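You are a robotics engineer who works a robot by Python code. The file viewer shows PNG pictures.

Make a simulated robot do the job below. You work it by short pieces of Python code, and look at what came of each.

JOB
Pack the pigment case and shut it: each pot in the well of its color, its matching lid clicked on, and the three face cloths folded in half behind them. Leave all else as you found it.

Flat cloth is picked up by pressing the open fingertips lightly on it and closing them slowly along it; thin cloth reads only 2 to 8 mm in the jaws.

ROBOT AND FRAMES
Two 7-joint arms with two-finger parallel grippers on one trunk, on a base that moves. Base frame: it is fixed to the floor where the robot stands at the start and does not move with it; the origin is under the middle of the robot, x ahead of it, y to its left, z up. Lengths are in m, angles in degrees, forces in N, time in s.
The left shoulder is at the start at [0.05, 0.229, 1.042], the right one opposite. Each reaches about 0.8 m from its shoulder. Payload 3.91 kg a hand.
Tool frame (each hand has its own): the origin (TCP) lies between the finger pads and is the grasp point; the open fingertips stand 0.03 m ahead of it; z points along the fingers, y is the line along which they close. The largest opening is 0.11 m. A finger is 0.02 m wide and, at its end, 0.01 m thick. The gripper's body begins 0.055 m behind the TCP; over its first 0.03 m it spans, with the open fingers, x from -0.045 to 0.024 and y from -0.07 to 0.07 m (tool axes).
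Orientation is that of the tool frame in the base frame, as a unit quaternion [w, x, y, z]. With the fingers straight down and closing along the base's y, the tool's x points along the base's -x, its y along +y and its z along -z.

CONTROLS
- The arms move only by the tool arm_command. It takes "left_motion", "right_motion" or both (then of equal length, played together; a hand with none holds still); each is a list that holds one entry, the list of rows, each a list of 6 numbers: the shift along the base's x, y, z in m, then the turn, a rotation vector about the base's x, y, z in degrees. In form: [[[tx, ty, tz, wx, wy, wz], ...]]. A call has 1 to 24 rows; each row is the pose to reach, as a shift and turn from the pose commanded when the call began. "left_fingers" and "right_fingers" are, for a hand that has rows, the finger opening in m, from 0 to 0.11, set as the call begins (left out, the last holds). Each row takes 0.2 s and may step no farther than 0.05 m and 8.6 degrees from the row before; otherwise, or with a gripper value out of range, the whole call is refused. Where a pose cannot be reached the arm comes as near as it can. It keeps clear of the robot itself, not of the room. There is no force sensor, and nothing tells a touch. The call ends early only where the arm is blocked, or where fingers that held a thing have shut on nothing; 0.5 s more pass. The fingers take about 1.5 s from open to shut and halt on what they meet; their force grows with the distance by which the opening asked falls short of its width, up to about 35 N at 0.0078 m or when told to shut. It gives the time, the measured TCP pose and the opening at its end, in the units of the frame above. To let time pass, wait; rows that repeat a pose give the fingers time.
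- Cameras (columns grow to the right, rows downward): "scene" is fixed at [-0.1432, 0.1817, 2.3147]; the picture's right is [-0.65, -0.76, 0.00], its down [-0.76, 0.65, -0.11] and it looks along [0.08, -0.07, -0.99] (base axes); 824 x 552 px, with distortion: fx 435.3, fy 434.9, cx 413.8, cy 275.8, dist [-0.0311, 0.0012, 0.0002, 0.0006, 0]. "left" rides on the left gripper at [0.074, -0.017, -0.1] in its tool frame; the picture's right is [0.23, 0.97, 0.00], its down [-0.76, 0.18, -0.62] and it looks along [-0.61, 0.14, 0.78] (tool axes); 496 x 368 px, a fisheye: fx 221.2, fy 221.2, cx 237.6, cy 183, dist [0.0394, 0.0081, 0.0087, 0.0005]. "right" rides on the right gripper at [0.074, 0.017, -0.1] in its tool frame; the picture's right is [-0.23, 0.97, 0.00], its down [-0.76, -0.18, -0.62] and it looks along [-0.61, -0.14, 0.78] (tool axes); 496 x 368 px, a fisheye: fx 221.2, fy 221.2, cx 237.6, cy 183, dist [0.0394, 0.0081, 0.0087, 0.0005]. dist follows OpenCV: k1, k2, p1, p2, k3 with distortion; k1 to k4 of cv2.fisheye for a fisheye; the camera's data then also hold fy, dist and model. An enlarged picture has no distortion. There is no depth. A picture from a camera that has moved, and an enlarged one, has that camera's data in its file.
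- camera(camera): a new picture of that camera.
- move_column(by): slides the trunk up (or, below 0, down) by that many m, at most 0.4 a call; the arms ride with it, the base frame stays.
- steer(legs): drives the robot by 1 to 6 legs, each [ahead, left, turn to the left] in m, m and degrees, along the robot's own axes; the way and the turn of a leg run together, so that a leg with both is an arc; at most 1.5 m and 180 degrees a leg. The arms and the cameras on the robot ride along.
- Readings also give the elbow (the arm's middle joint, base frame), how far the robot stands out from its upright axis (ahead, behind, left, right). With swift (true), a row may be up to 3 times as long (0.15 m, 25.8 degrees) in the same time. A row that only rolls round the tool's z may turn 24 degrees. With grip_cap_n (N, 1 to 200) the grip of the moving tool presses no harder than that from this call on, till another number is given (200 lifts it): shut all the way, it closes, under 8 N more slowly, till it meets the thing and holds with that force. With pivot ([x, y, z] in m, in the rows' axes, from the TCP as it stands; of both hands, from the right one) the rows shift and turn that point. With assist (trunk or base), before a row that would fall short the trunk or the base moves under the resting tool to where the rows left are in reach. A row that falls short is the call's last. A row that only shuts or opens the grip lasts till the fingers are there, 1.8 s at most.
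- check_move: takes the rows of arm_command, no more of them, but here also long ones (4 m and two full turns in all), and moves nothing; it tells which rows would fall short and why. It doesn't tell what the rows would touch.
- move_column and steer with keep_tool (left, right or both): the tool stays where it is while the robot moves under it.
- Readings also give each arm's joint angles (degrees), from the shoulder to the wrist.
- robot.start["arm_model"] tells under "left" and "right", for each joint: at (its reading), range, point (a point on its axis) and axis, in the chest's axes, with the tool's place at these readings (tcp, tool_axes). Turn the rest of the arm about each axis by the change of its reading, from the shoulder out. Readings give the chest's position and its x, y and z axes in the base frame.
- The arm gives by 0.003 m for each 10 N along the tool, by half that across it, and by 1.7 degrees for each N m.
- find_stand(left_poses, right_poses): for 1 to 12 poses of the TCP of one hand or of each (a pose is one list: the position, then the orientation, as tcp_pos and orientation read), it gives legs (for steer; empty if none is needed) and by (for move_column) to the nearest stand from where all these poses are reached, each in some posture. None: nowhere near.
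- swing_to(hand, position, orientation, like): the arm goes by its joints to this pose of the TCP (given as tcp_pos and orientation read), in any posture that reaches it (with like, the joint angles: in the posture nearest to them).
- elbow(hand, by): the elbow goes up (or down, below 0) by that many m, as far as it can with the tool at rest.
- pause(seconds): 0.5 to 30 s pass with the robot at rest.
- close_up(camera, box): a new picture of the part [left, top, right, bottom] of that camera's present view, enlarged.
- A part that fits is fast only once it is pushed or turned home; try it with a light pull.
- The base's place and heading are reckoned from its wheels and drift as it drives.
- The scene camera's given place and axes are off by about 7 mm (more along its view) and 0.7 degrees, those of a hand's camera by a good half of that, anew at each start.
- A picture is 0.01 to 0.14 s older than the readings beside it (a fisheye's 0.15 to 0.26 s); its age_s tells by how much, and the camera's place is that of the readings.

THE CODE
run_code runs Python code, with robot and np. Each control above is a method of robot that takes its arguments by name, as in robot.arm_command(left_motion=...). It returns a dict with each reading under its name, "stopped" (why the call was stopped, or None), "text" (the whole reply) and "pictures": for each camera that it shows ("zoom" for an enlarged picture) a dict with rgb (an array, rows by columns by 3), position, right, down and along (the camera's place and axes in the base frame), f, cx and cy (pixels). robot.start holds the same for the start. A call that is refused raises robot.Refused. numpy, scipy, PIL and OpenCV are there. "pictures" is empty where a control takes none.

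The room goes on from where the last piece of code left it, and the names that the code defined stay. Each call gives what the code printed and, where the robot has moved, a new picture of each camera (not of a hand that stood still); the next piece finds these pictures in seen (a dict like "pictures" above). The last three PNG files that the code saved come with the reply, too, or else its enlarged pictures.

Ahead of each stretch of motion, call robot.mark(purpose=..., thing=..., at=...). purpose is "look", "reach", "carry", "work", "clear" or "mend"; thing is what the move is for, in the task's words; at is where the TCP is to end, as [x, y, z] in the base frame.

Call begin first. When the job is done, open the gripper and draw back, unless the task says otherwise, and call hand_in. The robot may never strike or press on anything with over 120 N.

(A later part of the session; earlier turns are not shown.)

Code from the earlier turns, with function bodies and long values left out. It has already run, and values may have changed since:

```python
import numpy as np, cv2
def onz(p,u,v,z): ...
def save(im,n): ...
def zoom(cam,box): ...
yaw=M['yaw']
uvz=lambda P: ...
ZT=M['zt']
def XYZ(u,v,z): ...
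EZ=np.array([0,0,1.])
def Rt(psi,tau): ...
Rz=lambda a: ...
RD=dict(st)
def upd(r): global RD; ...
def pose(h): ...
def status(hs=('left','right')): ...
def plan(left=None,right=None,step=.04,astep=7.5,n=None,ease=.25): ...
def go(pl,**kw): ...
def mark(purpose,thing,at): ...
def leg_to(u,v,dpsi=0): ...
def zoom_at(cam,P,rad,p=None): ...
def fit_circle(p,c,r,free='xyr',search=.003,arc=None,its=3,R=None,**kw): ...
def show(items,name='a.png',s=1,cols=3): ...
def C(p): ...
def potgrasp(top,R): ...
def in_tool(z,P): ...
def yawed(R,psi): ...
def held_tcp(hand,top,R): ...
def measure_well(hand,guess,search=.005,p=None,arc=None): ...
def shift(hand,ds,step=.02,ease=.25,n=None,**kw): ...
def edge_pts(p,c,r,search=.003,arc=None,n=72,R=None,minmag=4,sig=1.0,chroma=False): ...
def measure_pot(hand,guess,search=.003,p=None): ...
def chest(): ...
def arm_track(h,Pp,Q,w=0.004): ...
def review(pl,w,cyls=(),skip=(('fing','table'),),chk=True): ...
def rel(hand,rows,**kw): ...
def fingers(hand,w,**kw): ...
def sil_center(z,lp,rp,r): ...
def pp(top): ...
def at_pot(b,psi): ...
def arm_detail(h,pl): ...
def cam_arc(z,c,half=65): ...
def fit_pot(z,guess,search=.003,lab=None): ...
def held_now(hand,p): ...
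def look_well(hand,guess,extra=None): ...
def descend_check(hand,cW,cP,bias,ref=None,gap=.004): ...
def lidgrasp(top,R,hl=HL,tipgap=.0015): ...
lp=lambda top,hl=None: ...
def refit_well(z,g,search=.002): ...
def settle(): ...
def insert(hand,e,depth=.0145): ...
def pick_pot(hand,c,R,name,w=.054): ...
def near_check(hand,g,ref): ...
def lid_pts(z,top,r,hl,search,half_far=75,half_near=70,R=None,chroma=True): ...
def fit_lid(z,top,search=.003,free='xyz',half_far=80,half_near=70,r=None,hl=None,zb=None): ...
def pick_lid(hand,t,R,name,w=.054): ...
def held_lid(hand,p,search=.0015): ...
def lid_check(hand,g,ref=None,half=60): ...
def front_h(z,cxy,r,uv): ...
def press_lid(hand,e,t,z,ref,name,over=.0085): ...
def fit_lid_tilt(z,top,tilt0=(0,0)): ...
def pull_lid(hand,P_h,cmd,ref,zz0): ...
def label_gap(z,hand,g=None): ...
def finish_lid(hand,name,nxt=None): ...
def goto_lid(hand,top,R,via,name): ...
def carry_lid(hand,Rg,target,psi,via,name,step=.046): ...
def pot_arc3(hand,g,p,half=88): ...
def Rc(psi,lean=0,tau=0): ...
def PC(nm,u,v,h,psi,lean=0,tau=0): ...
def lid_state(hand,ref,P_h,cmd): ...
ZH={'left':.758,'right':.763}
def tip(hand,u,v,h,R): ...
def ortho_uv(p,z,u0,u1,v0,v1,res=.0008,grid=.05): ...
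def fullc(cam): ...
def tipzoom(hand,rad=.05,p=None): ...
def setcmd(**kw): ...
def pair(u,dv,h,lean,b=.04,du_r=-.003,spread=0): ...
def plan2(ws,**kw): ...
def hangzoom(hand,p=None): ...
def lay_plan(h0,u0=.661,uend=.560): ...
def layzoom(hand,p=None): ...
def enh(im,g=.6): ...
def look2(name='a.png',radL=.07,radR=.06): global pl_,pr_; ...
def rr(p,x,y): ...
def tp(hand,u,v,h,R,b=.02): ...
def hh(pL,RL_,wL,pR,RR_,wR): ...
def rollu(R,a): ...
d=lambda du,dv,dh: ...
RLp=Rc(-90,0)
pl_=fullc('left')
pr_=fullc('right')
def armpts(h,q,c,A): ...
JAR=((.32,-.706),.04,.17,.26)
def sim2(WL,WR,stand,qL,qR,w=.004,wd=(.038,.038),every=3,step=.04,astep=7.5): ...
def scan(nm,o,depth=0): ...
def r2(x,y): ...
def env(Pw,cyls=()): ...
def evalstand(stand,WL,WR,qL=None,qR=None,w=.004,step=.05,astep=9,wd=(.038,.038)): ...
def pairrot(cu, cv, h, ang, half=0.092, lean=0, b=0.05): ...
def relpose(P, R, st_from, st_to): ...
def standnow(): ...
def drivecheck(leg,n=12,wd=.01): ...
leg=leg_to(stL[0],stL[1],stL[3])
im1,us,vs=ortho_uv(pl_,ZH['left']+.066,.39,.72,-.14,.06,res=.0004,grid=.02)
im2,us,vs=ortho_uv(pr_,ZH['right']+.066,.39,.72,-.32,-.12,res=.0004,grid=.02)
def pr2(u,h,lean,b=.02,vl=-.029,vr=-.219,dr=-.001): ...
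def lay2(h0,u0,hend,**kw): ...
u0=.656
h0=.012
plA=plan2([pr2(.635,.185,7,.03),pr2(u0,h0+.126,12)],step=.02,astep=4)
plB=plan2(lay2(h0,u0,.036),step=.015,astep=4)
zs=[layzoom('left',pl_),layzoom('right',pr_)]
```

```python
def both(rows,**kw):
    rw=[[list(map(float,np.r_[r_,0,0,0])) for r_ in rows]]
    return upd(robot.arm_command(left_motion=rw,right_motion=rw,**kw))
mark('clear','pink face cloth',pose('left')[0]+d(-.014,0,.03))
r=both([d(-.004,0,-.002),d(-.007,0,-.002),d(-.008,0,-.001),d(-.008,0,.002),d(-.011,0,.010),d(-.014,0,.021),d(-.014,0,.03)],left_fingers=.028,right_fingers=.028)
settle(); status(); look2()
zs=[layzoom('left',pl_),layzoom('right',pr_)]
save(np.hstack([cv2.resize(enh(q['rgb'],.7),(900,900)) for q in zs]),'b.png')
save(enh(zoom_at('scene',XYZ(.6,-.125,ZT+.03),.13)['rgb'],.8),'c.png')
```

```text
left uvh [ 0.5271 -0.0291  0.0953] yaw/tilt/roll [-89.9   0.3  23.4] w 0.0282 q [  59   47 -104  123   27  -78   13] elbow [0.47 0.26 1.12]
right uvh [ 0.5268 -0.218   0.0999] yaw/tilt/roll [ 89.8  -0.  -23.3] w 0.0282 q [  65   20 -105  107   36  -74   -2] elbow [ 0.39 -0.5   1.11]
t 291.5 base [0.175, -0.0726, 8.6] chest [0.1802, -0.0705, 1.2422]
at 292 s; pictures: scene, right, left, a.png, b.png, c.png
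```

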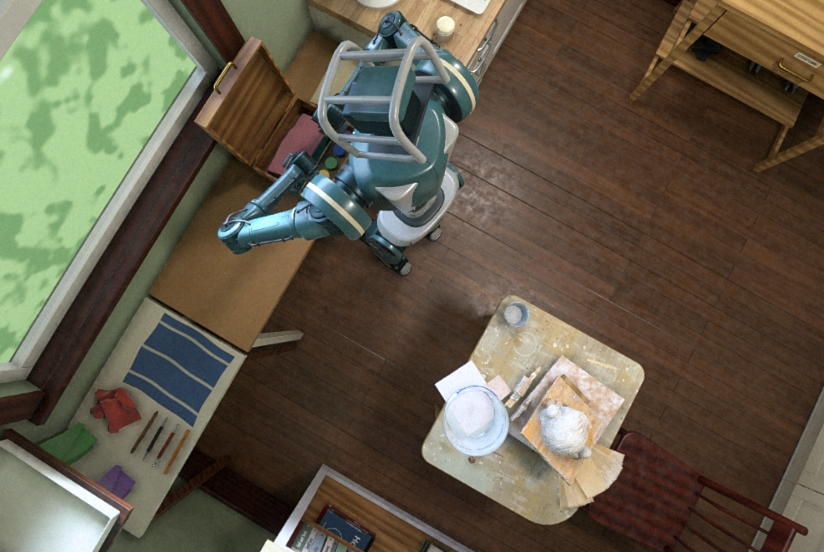

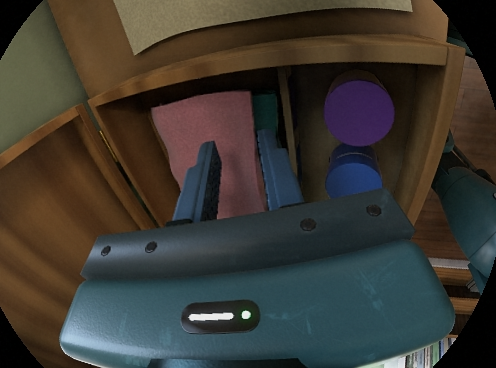

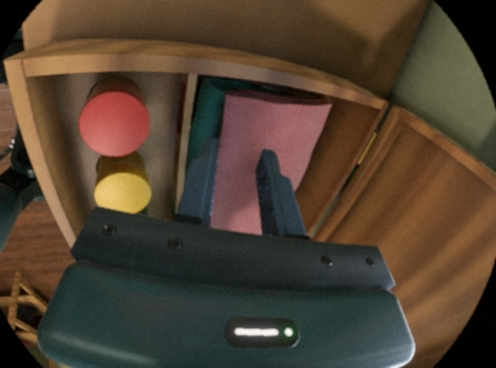

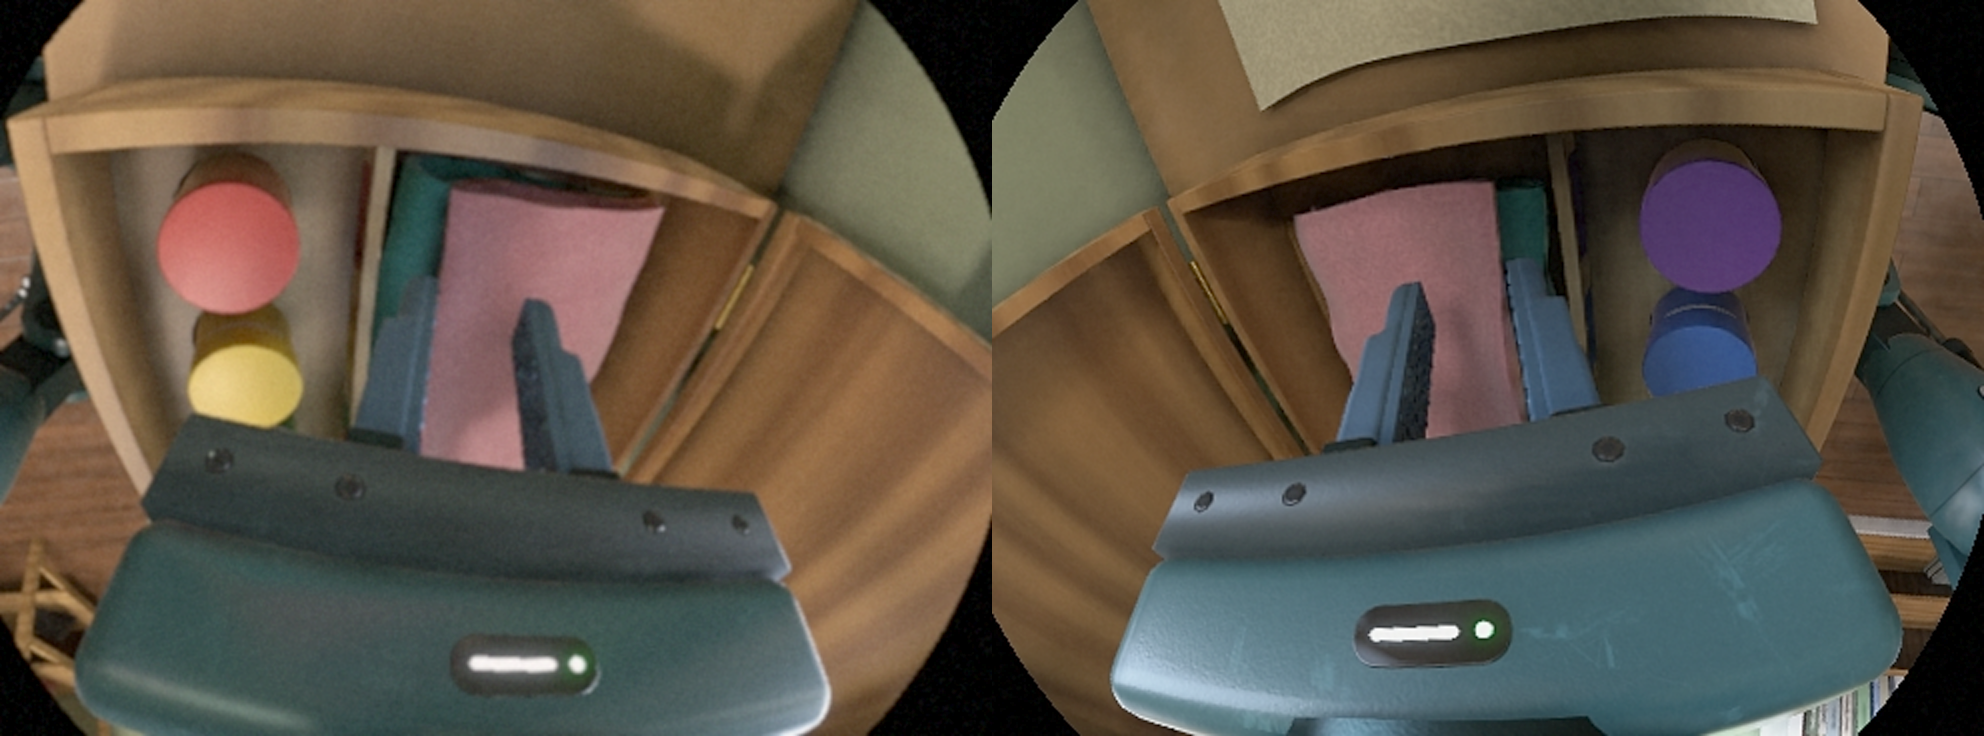

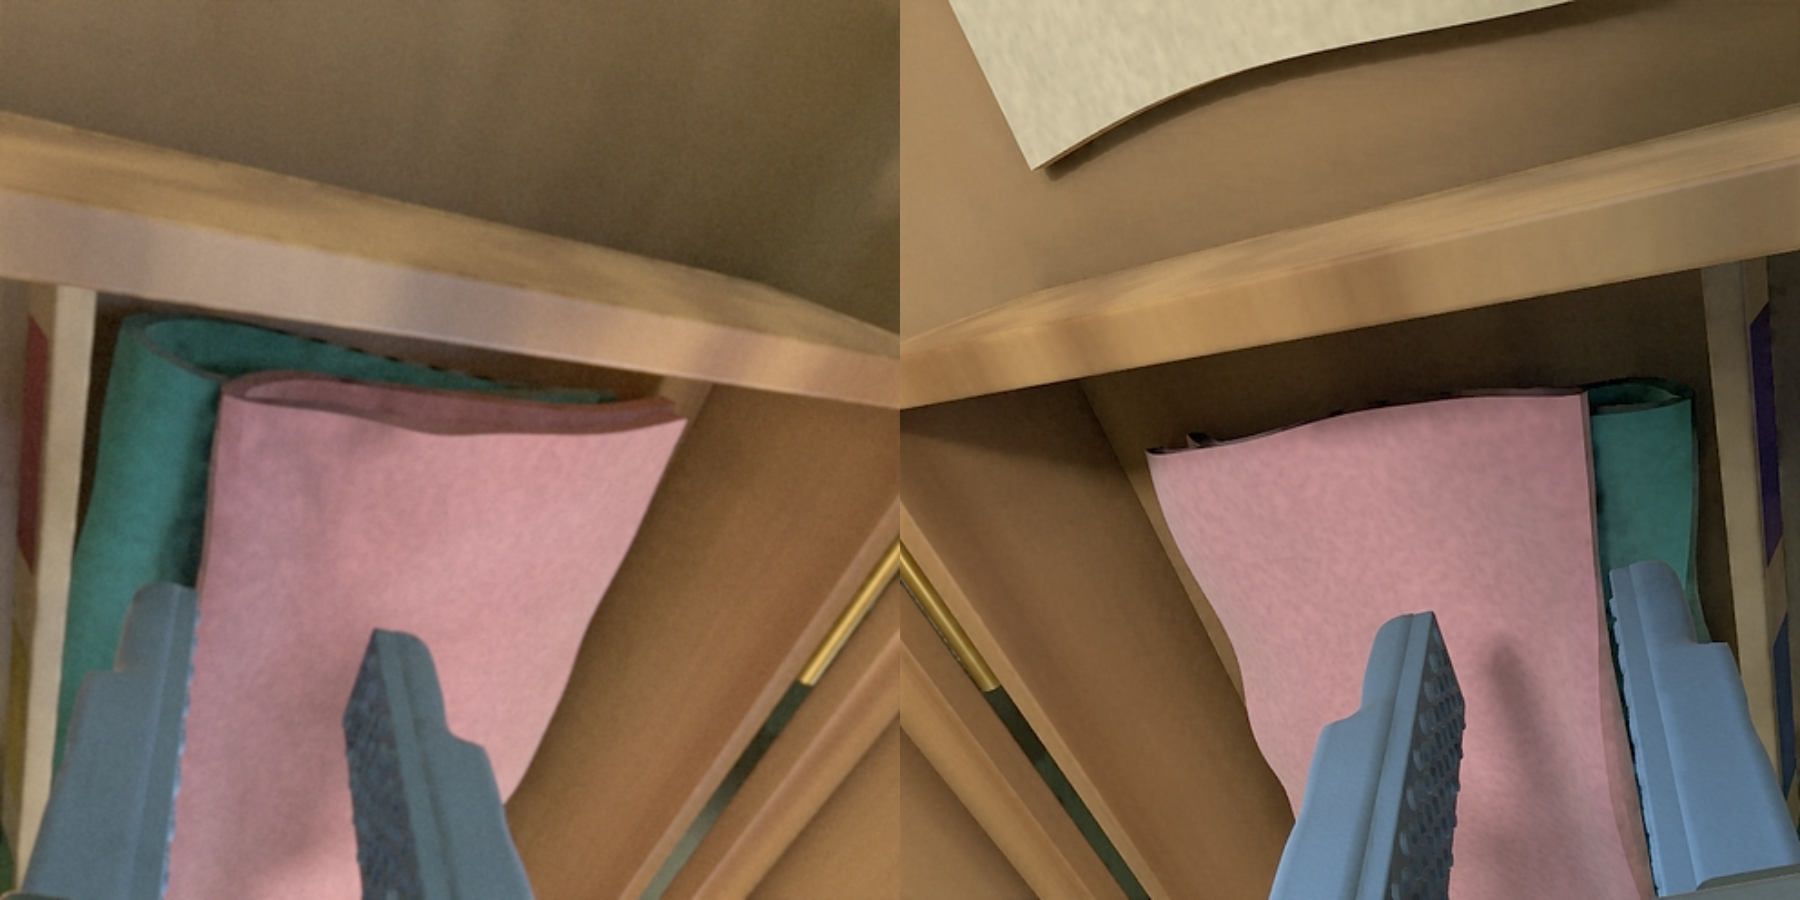

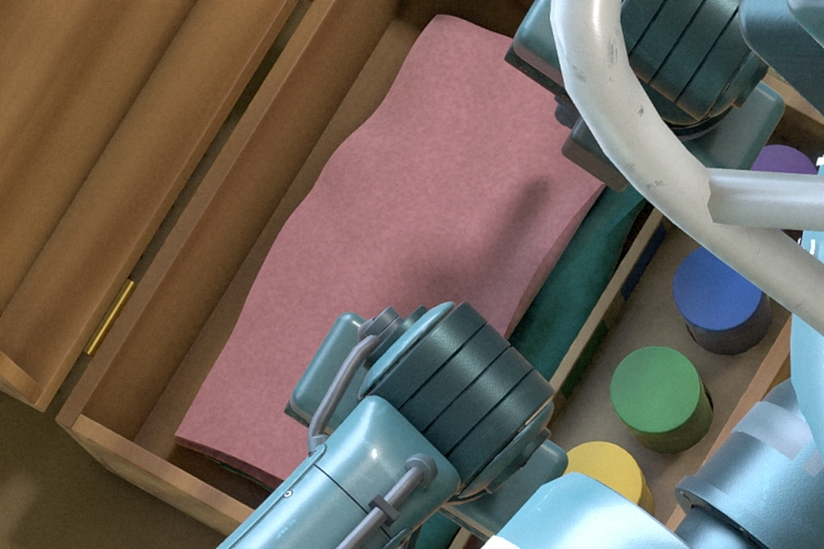

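```python
ws=[(tp('left',.54,-.035,.105,Rc(-92,15),.03),tp('right',.536,-.222,.105,Rc(88,15),.03)),pairrot(.545,-.185,.13,-30,half=.095)]
pl=plan2(ws,step=.03,astep=7); review(pl,.038)
print([hh(a,Ra,.038,b,Rb,.038) for a,Ra,b,Rb in zip(pl['left'][1],pl['left'][2].as_matrix(),pl['right'][1],pl['right'][2].as_matrix())])
mark('reach','beige face cloth',pl['left'][1][-1])
go(pl,left_fingers=.038,right_fingers=.038); status(); look2()
stB=(.14,-.21,1.24,-30); leg=leg_to(stB[0],stB[1],stB[3]); drivecheck(leg,wd=.038)
zs=[zoom_at('right',XYZ(.66,-.24,ZT+.015),.03,pr_),zoom_at('left',XYZ(.6,-.06,ZT+.02),.09,pl_)]
save(np.hstack([cv2.resize(enh(q['rgb'],.7),(900,900)) for q in zs]),'b.png')
save(enh(zoom_at('scene',XYZ(.6,-.125,ZT+.03),.13)['rgb'],.8),'c.png')
```

```text
left 8 rows; hand [((0.0248, 'fing', 'div'), 0), ((0.0467, 'fing', 'div'), 1)] | arm (0.082, 'lid', 35, np.float64(0.0), [0.52, 0.18, 1.16]) min joint margin 20 max err 0.0 q end [ 74  33 -94 100  74 -80 -40]
right 8 rows; hand [((0.0296, 'fing', 'div'), 0), ((0.0459, 'fing', 'rside'), 1)] | arm (0.078, 'fan', 29, np.float64(0.0), [0.38, -0.54, 1.14]) min joint margin 29 max err 0.0 q end [ 69  29 -91 110  69 -86  11]
every row is in reach
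[0.0822, 0.0815, 0.0796, 0.0764, 0.0765, 0.079, 0.0821, 0.0834]
left uvh [ 0.5929 -0.1023  0.1623] yaw/tilt/roll [-120.1   -0.    -0.4] w 0.0383 q [ 74  33 -94 100  75 -80 -40] elbow [0.52 0.18 1.17]
right uvh [ 0.4974 -0.2683  0.1663] yaw/tilt/roll [60.4  0.6  0.1] w 0.0383 q [ 68  29 -91 110  69 -86  10] elbow [ 0.38 -0.54  1.14]
t 293.5 base [0.175, -0.0726, 8.6] chest [0.1802, -0.0706, 1.2432]
drive [0.0297, -0.0763, -18.45] [(0.057, 'lid', 'left', np.float64(0.17)), (0.057, 'lid', 'left', np.float64(0.25)), (0.057, 'lid', 'left', np.float64(0.33))] end [ 0.146 -0.21   0.   ]
at 294 s; pictures: scene, right, left, a.png, b.png, c.png
```

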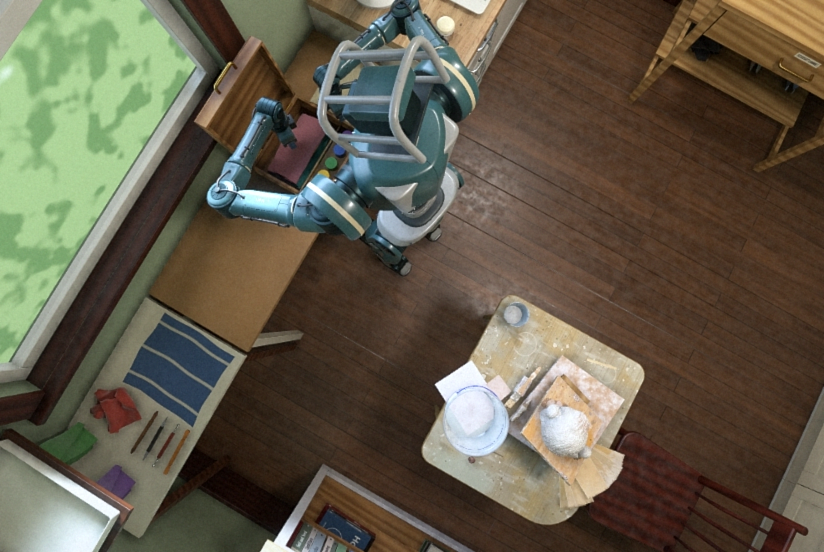

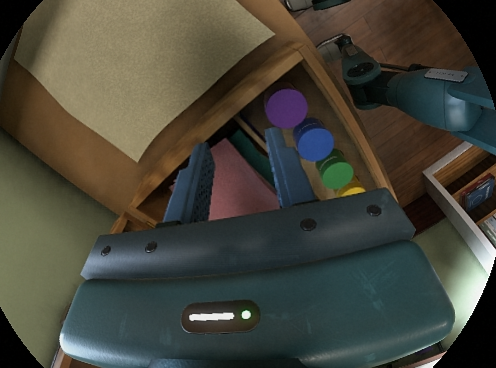

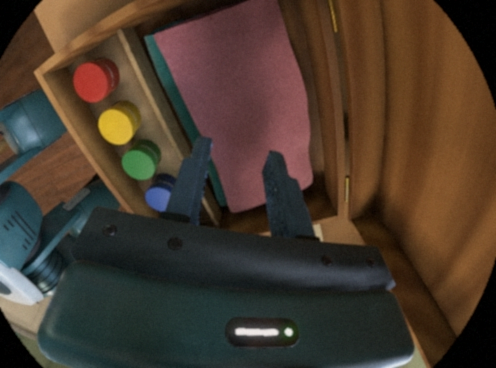

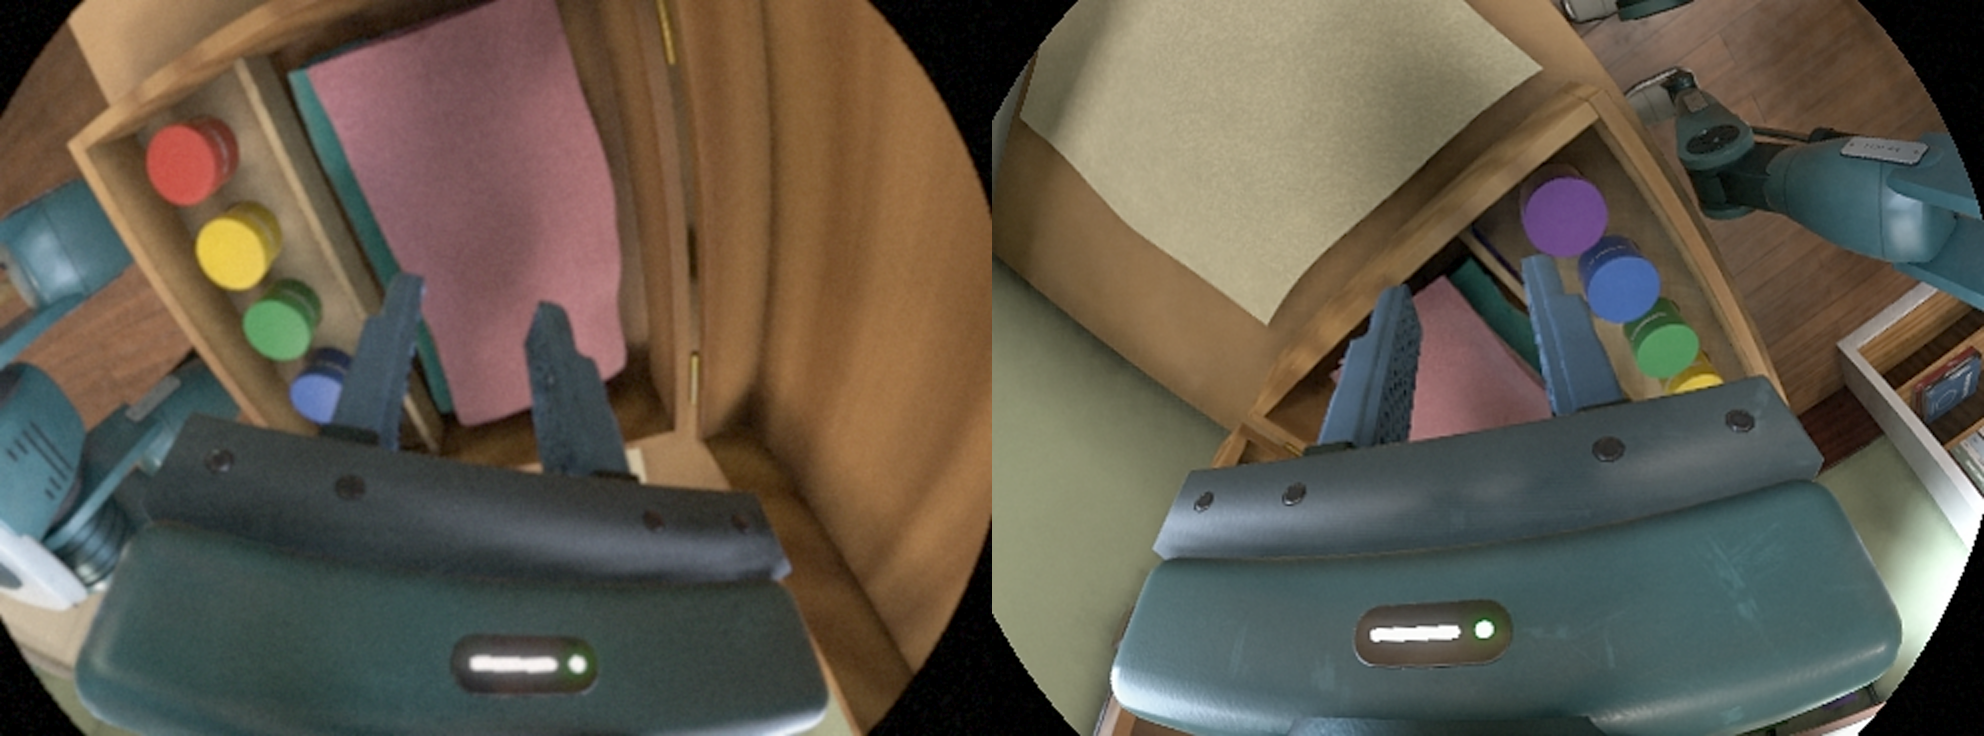

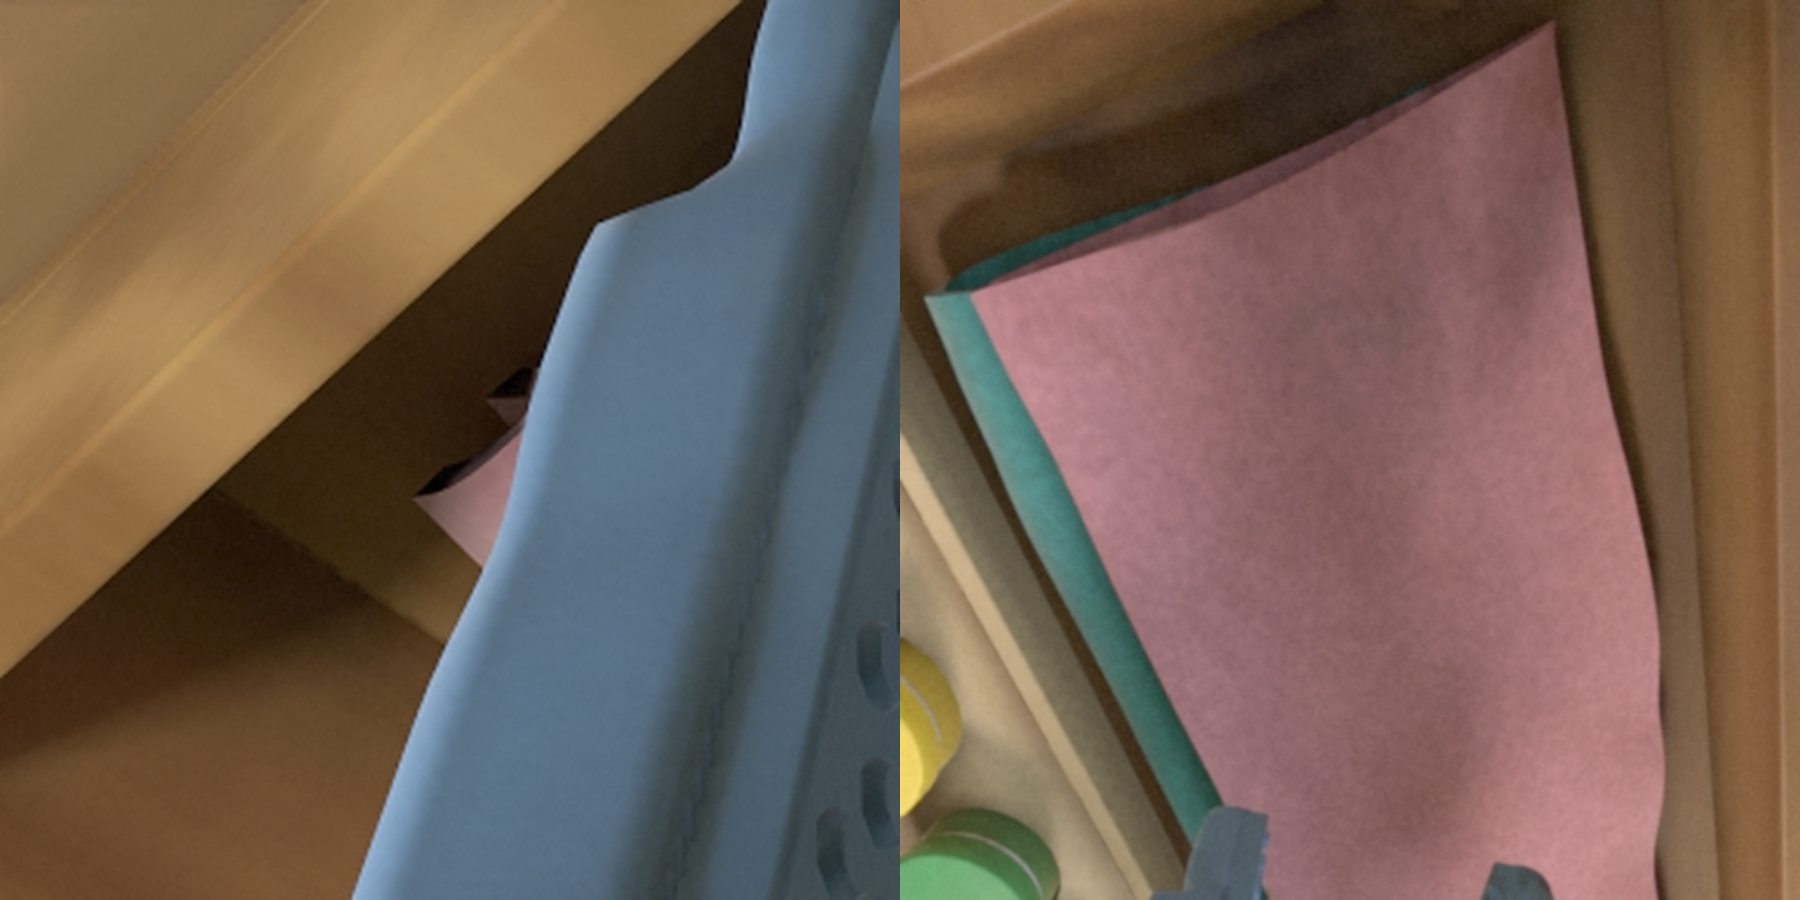

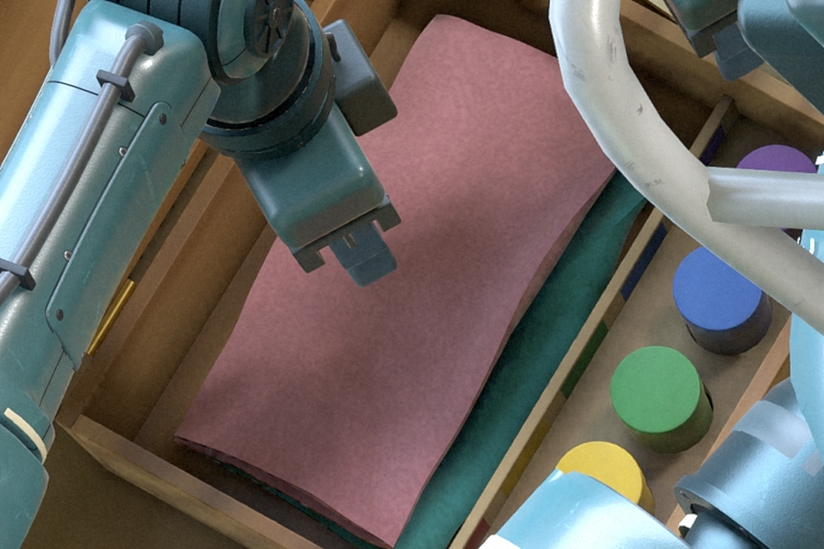

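```python
ps_=fullc('scene'); sn=standnow(); A0=Rz(yaw+np.radians(sn[3])); o=XYZ(sn[0],sn[1],0)
for nm,p_,xy,z in [('r1',pr_,(325,48),.06),('r2',pr_,(300,3),.06),('r3',pr_,(358,70),.15),('s1',ps_,(403,268),.06),('s2',ps_,(435,234),.06)]:
    P=onz(C(p_),*xy,z); print(nm,uvz(P).round(3),(A0.T@(P-o)).round(3))
z=zoom('right',[270,0,496,170]); save(enh(z['rgb'],.7),'a.png')
z=zoom('scene',[340,130,500,300]); save(z['rgb'],'b.png')
print(RD['stands out'])
```

```text
r1 [ 0.212 -0.03   0.06 ] [0.047 0.11  0.06 ]
r2 [ 0.184 -0.241  0.06 ] [ 0.06  -0.103  0.06 ]
r3 [0.165 0.101 0.15 ] [-0.025  0.229  0.15 ]
s1 [0.11  0.007 0.06 ] [-0.06   0.126  0.06 ]
s2 [ 0.052 -0.233  0.06 ] [-0.07 -0.12  0.06]
[0.5, 0.3, 0.44, 0.42]
at 294 s; pictures: a.png, b.png
```

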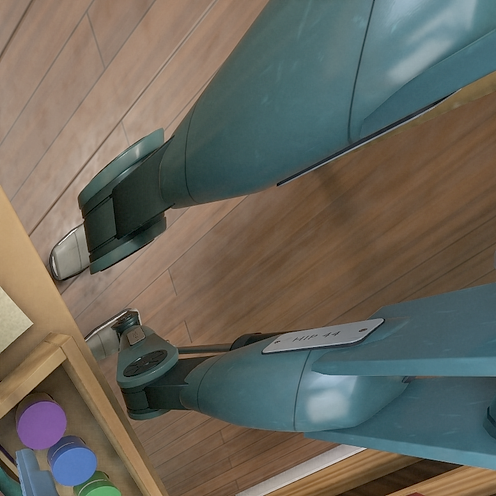

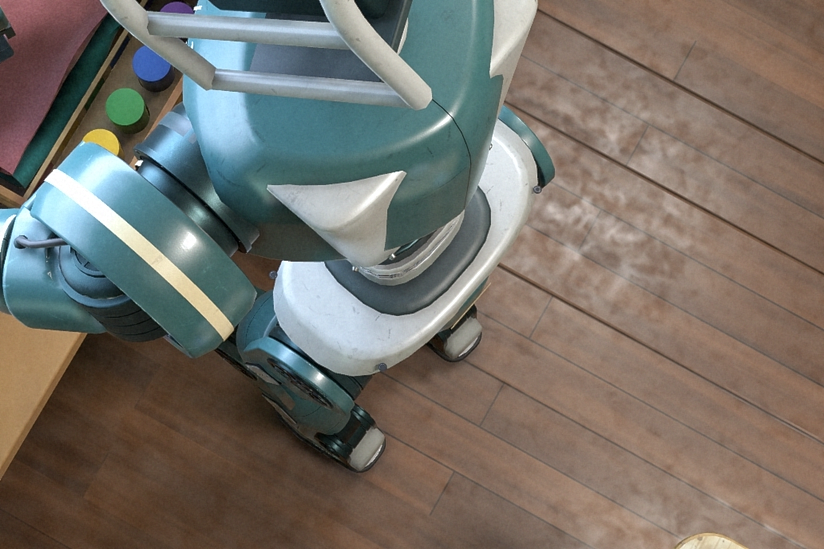

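```python
mark('reach','beige face cloth',tip('left',.638,-.433,.065,Rt(-180,0)))
r=upd(robot.steer(legs=[leg])); status(); print(standnow())
ws=[pairrot(.535,-.425,.11,-80,half=.095,b=.03),pairrot(.544,-.432,.068,-90,half=.095)]
pl=plan2(ws,step=.025,astep=7); review(pl,.038,cyls=[JAR])
print([hh(a,Ra,.038,b,Rb,.038) for a,Ra,b,Rb in zip(pl['left'][1],pl['left'][2].as_matrix(),pl['right'][1],pl['right'][2].as_matrix())])
```

```text
left uvh [ 0.5796 -0.3247  0.162 ] yaw/tilt/roll [-138.1   -0.1   -0.2] w 0.0383 q [ 74  33 -94 100  74 -80 -40] elbow [ 0.6  -0.03  1.17]
right uvh [ 0.4372 -0.4525  0.1659] yaw/tilt/roll [42.4  0.5  0.1] w 0.0383 q [ 68  29 -91 110  69 -86  10] elbow [ 0.24 -0.68  1.14]
t 295.3 base [0.2089, -0.1464, -9.3] chest [0.2091, -0.1472, 1.243]
(np.float64(0.14558737811231928), np.float64(-0.2102259863441734), np.float64(1.243), np.float64(-29.405156606467457))
left 9 rows; hand [((0.0405, 'cam', 'lid'), 2), ((0.041, 'cam', 'lid'), 3)] | arm (0.078, 'lid', 39, np.float64(0.0), [0.59, -0.12, 1.16]) min joint margin 32 max err 0.0 q end [  70    9  -94   56   77  -73 -100]
right 9 rows; hand [((0.062, 'body', 'cab'), 4), ((0.0623, 'body', 'cab'), 5)] | arm (0.109, 'cab', 33, np.float64(0.0), [0.25, -0.65, 1.1]) min joint margin 30 max err 0.0 q end [ 61  23 -92 101  61 -82  51]
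every row is in reach
[0.0847, 0.0813, 0.0783, 0.0778, 0.0797, 0.0826, 0.0832, 0.0833, 0.0834]
at 295 s; pictures: scene, right, left
```

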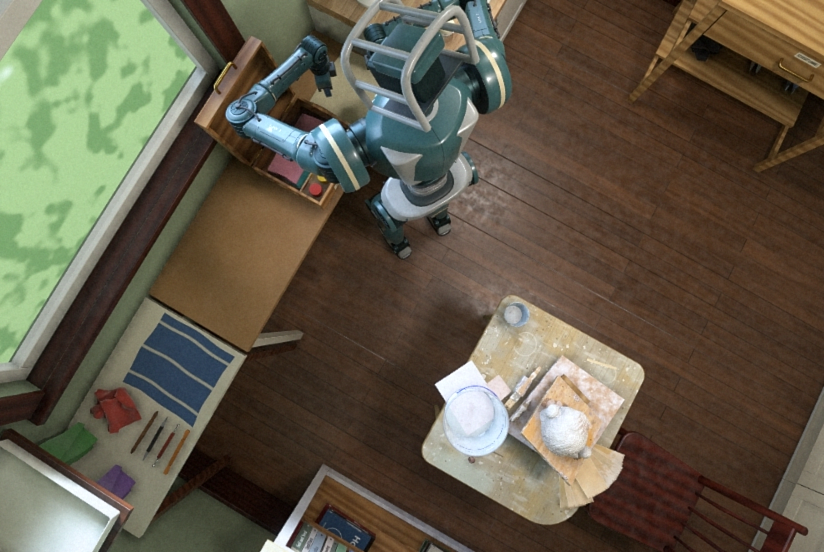

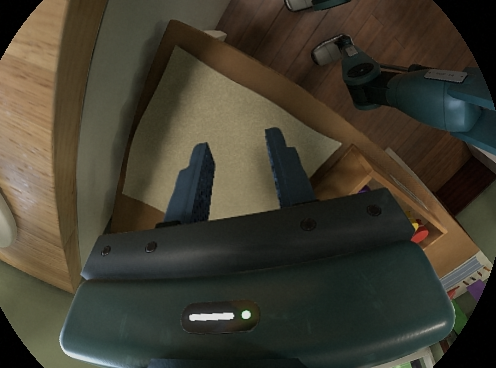

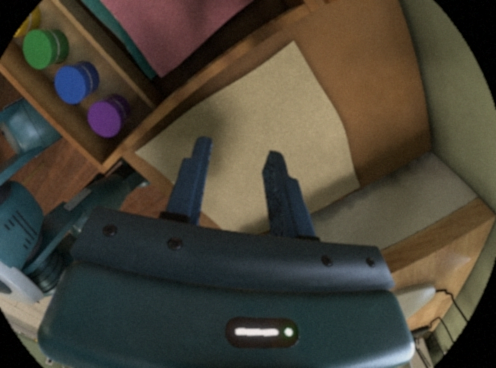

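```python
mark('reach','beige face cloth',pl['left'][1][-1])
go(pl); settle(); status(); look2()
im1,us,vs=ortho_uv(pl_,ZH['left']+.002,.55,.72,-.60,-.27,res=.0004,grid=.02)
im2,us,vs=ortho_uv(pr_,ZH['right']+.002,.38,.55,-.60,-.27,res=.0004,grid=.02)
save(enh(np.vstack([im1,im2]),.8),'c.png')
```

```text
left uvh [ 0.6388 -0.4321  0.0998] yaw/tilt/roll [-180.    -0.1   -0.1] w 0.0383 q [  70    9  -95   56   78  -73 -100] elbow [ 0.57 -0.16  1.14]
right uvh [ 0.449  -0.4322  0.1046] yaw/tilt/roll [-0.  -0.1  0.1] w 0.0383 q [ 59  23 -90 101  60 -84  50] elbow [ 0.24 -0.65  1.09]
t 298.0 base [0.209, -0.1466, -9.3] chest [0.2091, -0.1472, 1.243]
at 298 s; pictures: scene, right, left, a.png, c.png
```

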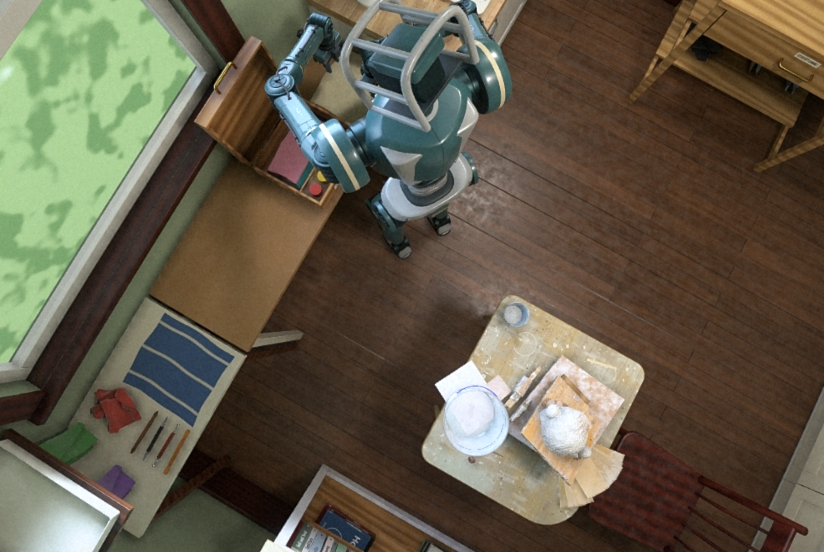

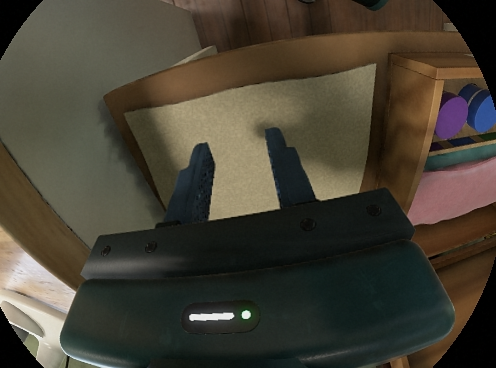

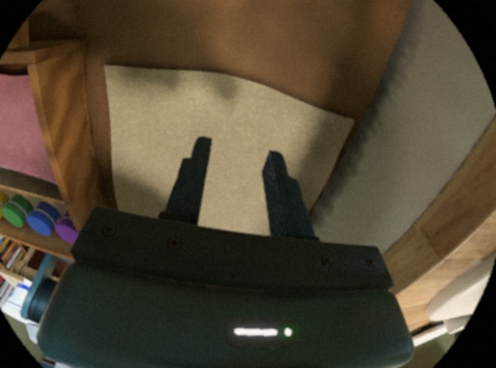

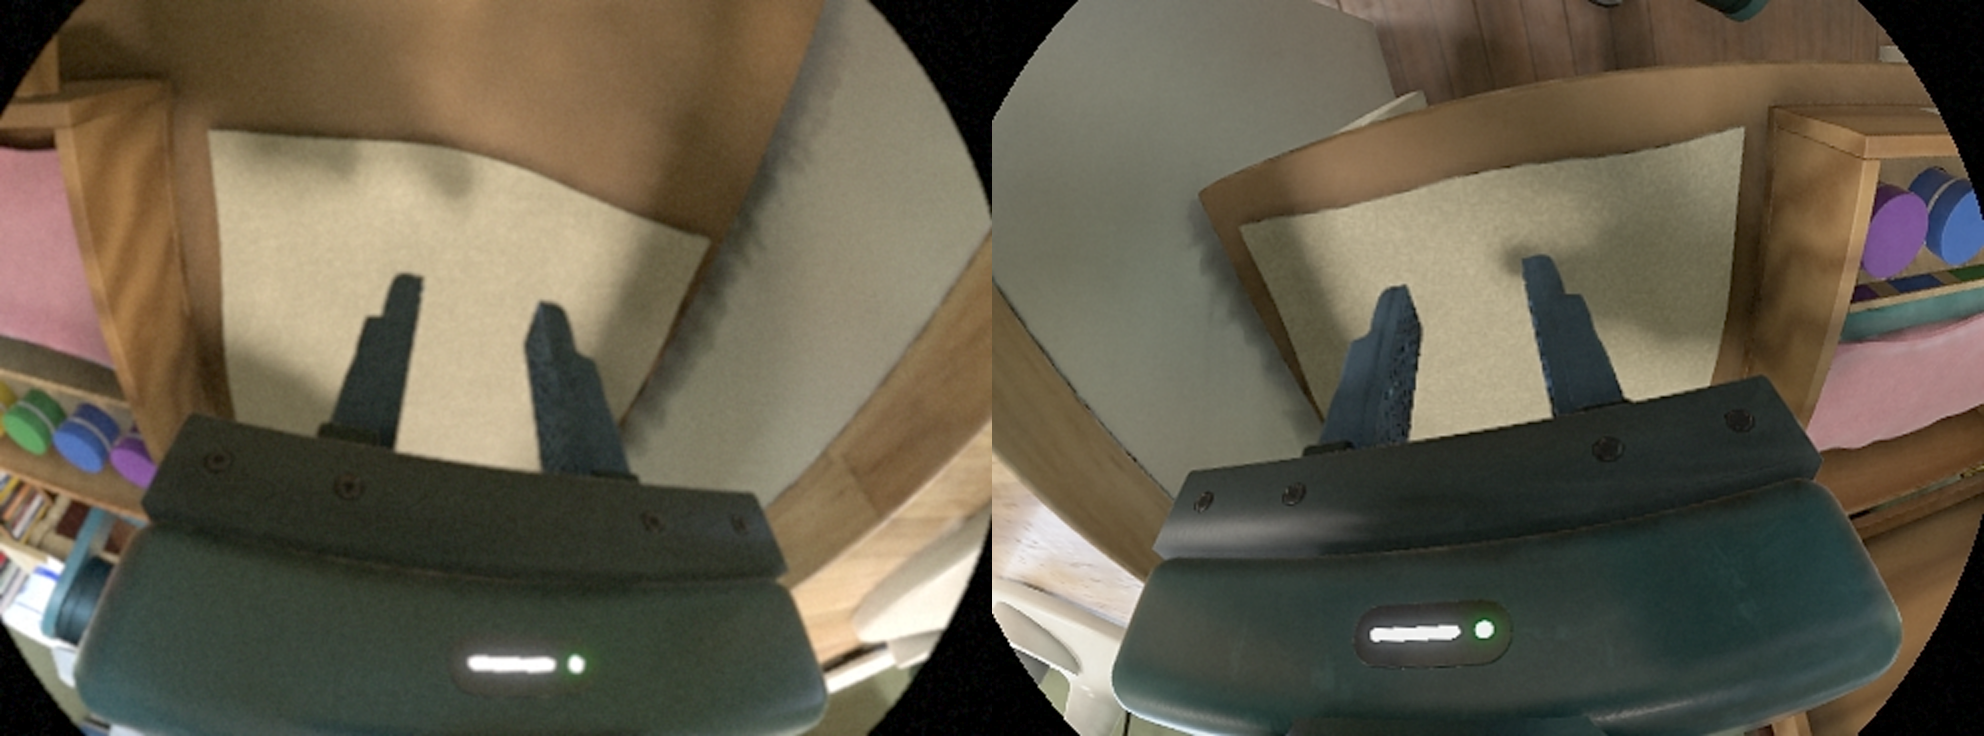

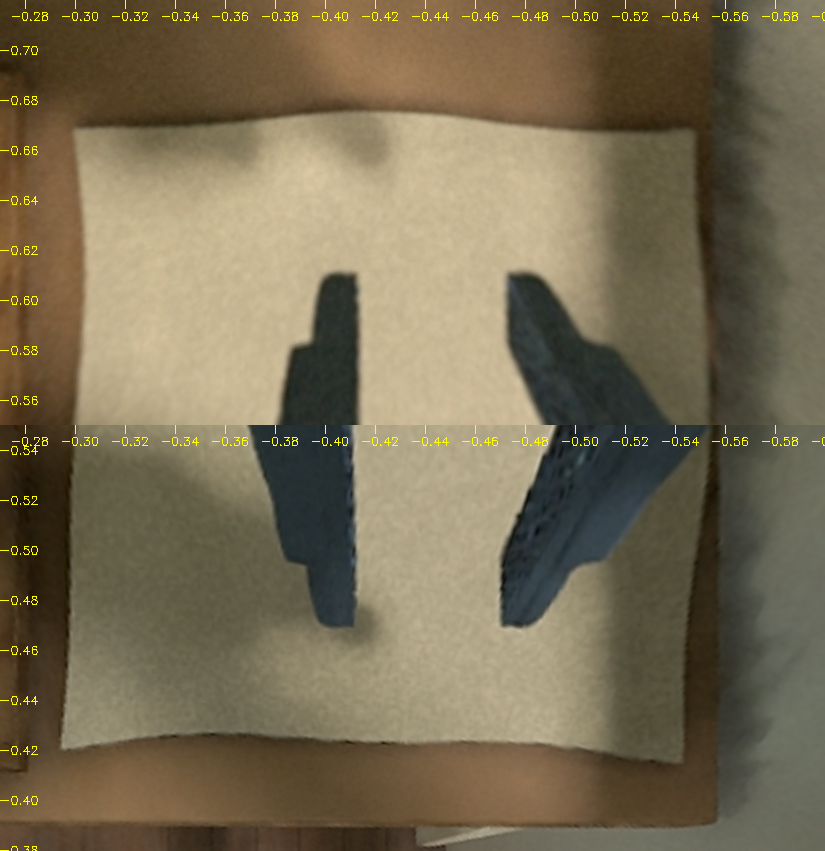

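```python
RLb=Rt(-181,0); RRb=Rt(-1,0)
PL=tip('left',.645,-.425,.0012,RLb); PR=tip('right',.454,-.420,.0012,RRb)
pl=plan(left=[(PL+EZ*.025,RLb,.01),(PL,RLb)],right=[(PR+EZ*.025,RRb,.01),(PR,RRb)],step=.016)
mark('reach','beige face cloth',PL)
go(pl)
print(uvz(pose('left')[0])-uvz(PL),uvz(pose('right')[0])-uvz(PR)); status()
```

```text
[0.0001 0.0003 0.0012] [-0.0003  0.0002  0.0019]
left uvh [ 0.6451 -0.4247  0.034 ] yaw/tilt/roll [179.1   0.4   0.1] w 0.0383 q [  64    4  -97   42   78  -66 -109] elbow [ 0.54 -0.17  1.11]
right uvh [ 0.4537 -0.4198  0.0397] yaw/tilt/roll [-1.2 -0.1 -0.5] w 0.0381 q [ 53  19 -93  91  54 -78  49] elbow [ 0.25 -0.62  1.06]
t 299.4 base [0.209, -0.1466, -9.3] chest [0.2086, -0.1471, 1.2431]
at 299 s; pictures: scene, right, left
```

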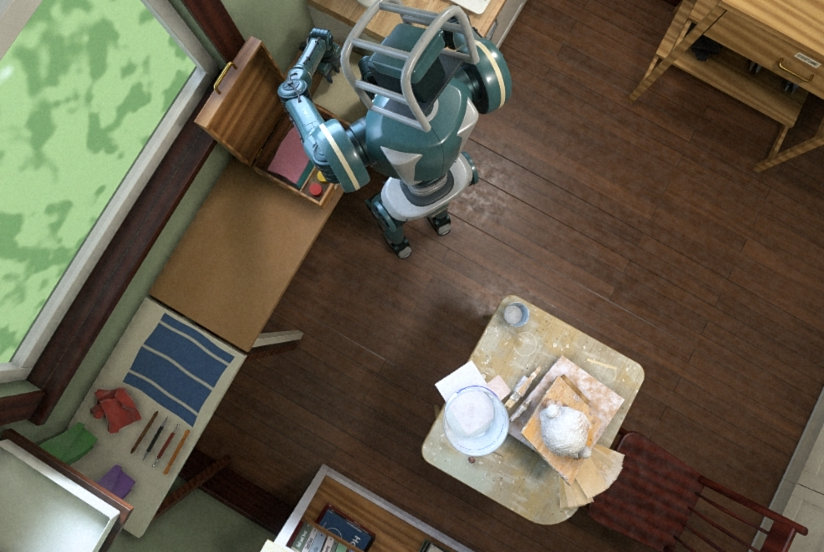

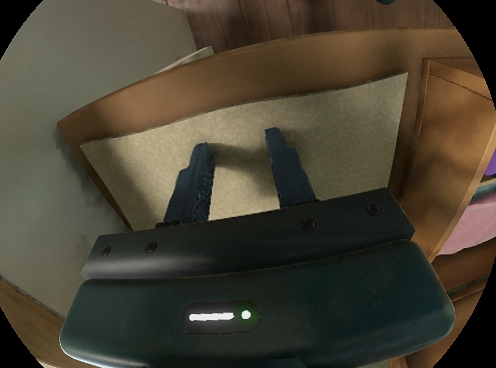

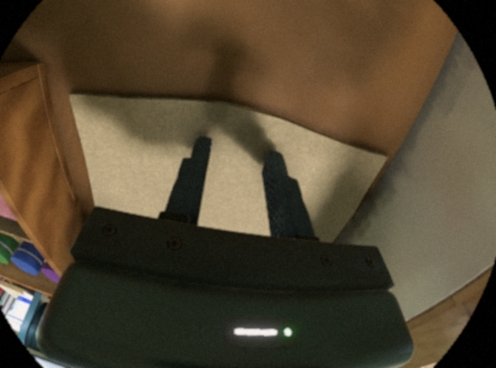

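```python
mark('reach','beige face cloth',PL)
r=upd(robot.arm_command(left_motion=[[[0,0,-.0009,0,0,0]]*2],right_motion=[[[0,0,0,0,0,0]]*2],left_fingers=0,right_fingers=0,grip_cap_n=7.5))
PL=PL-EZ*.0009
print(r['left_width'],r['right_width'],r['t'])
pl_=fullc('left'); pr_=fullc('right')
zs=[tipzoom('left',.05,pl_),tipzoom('right',.05,pr_)]
save(np.hstack([cv2.resize(enh(q['rgb'],.7),(800,800)) for q in zs]),'b.png')
```

```text
0.0051 0.0051 302.7
at 303 s; pictures: scene, right, left, b.png
```

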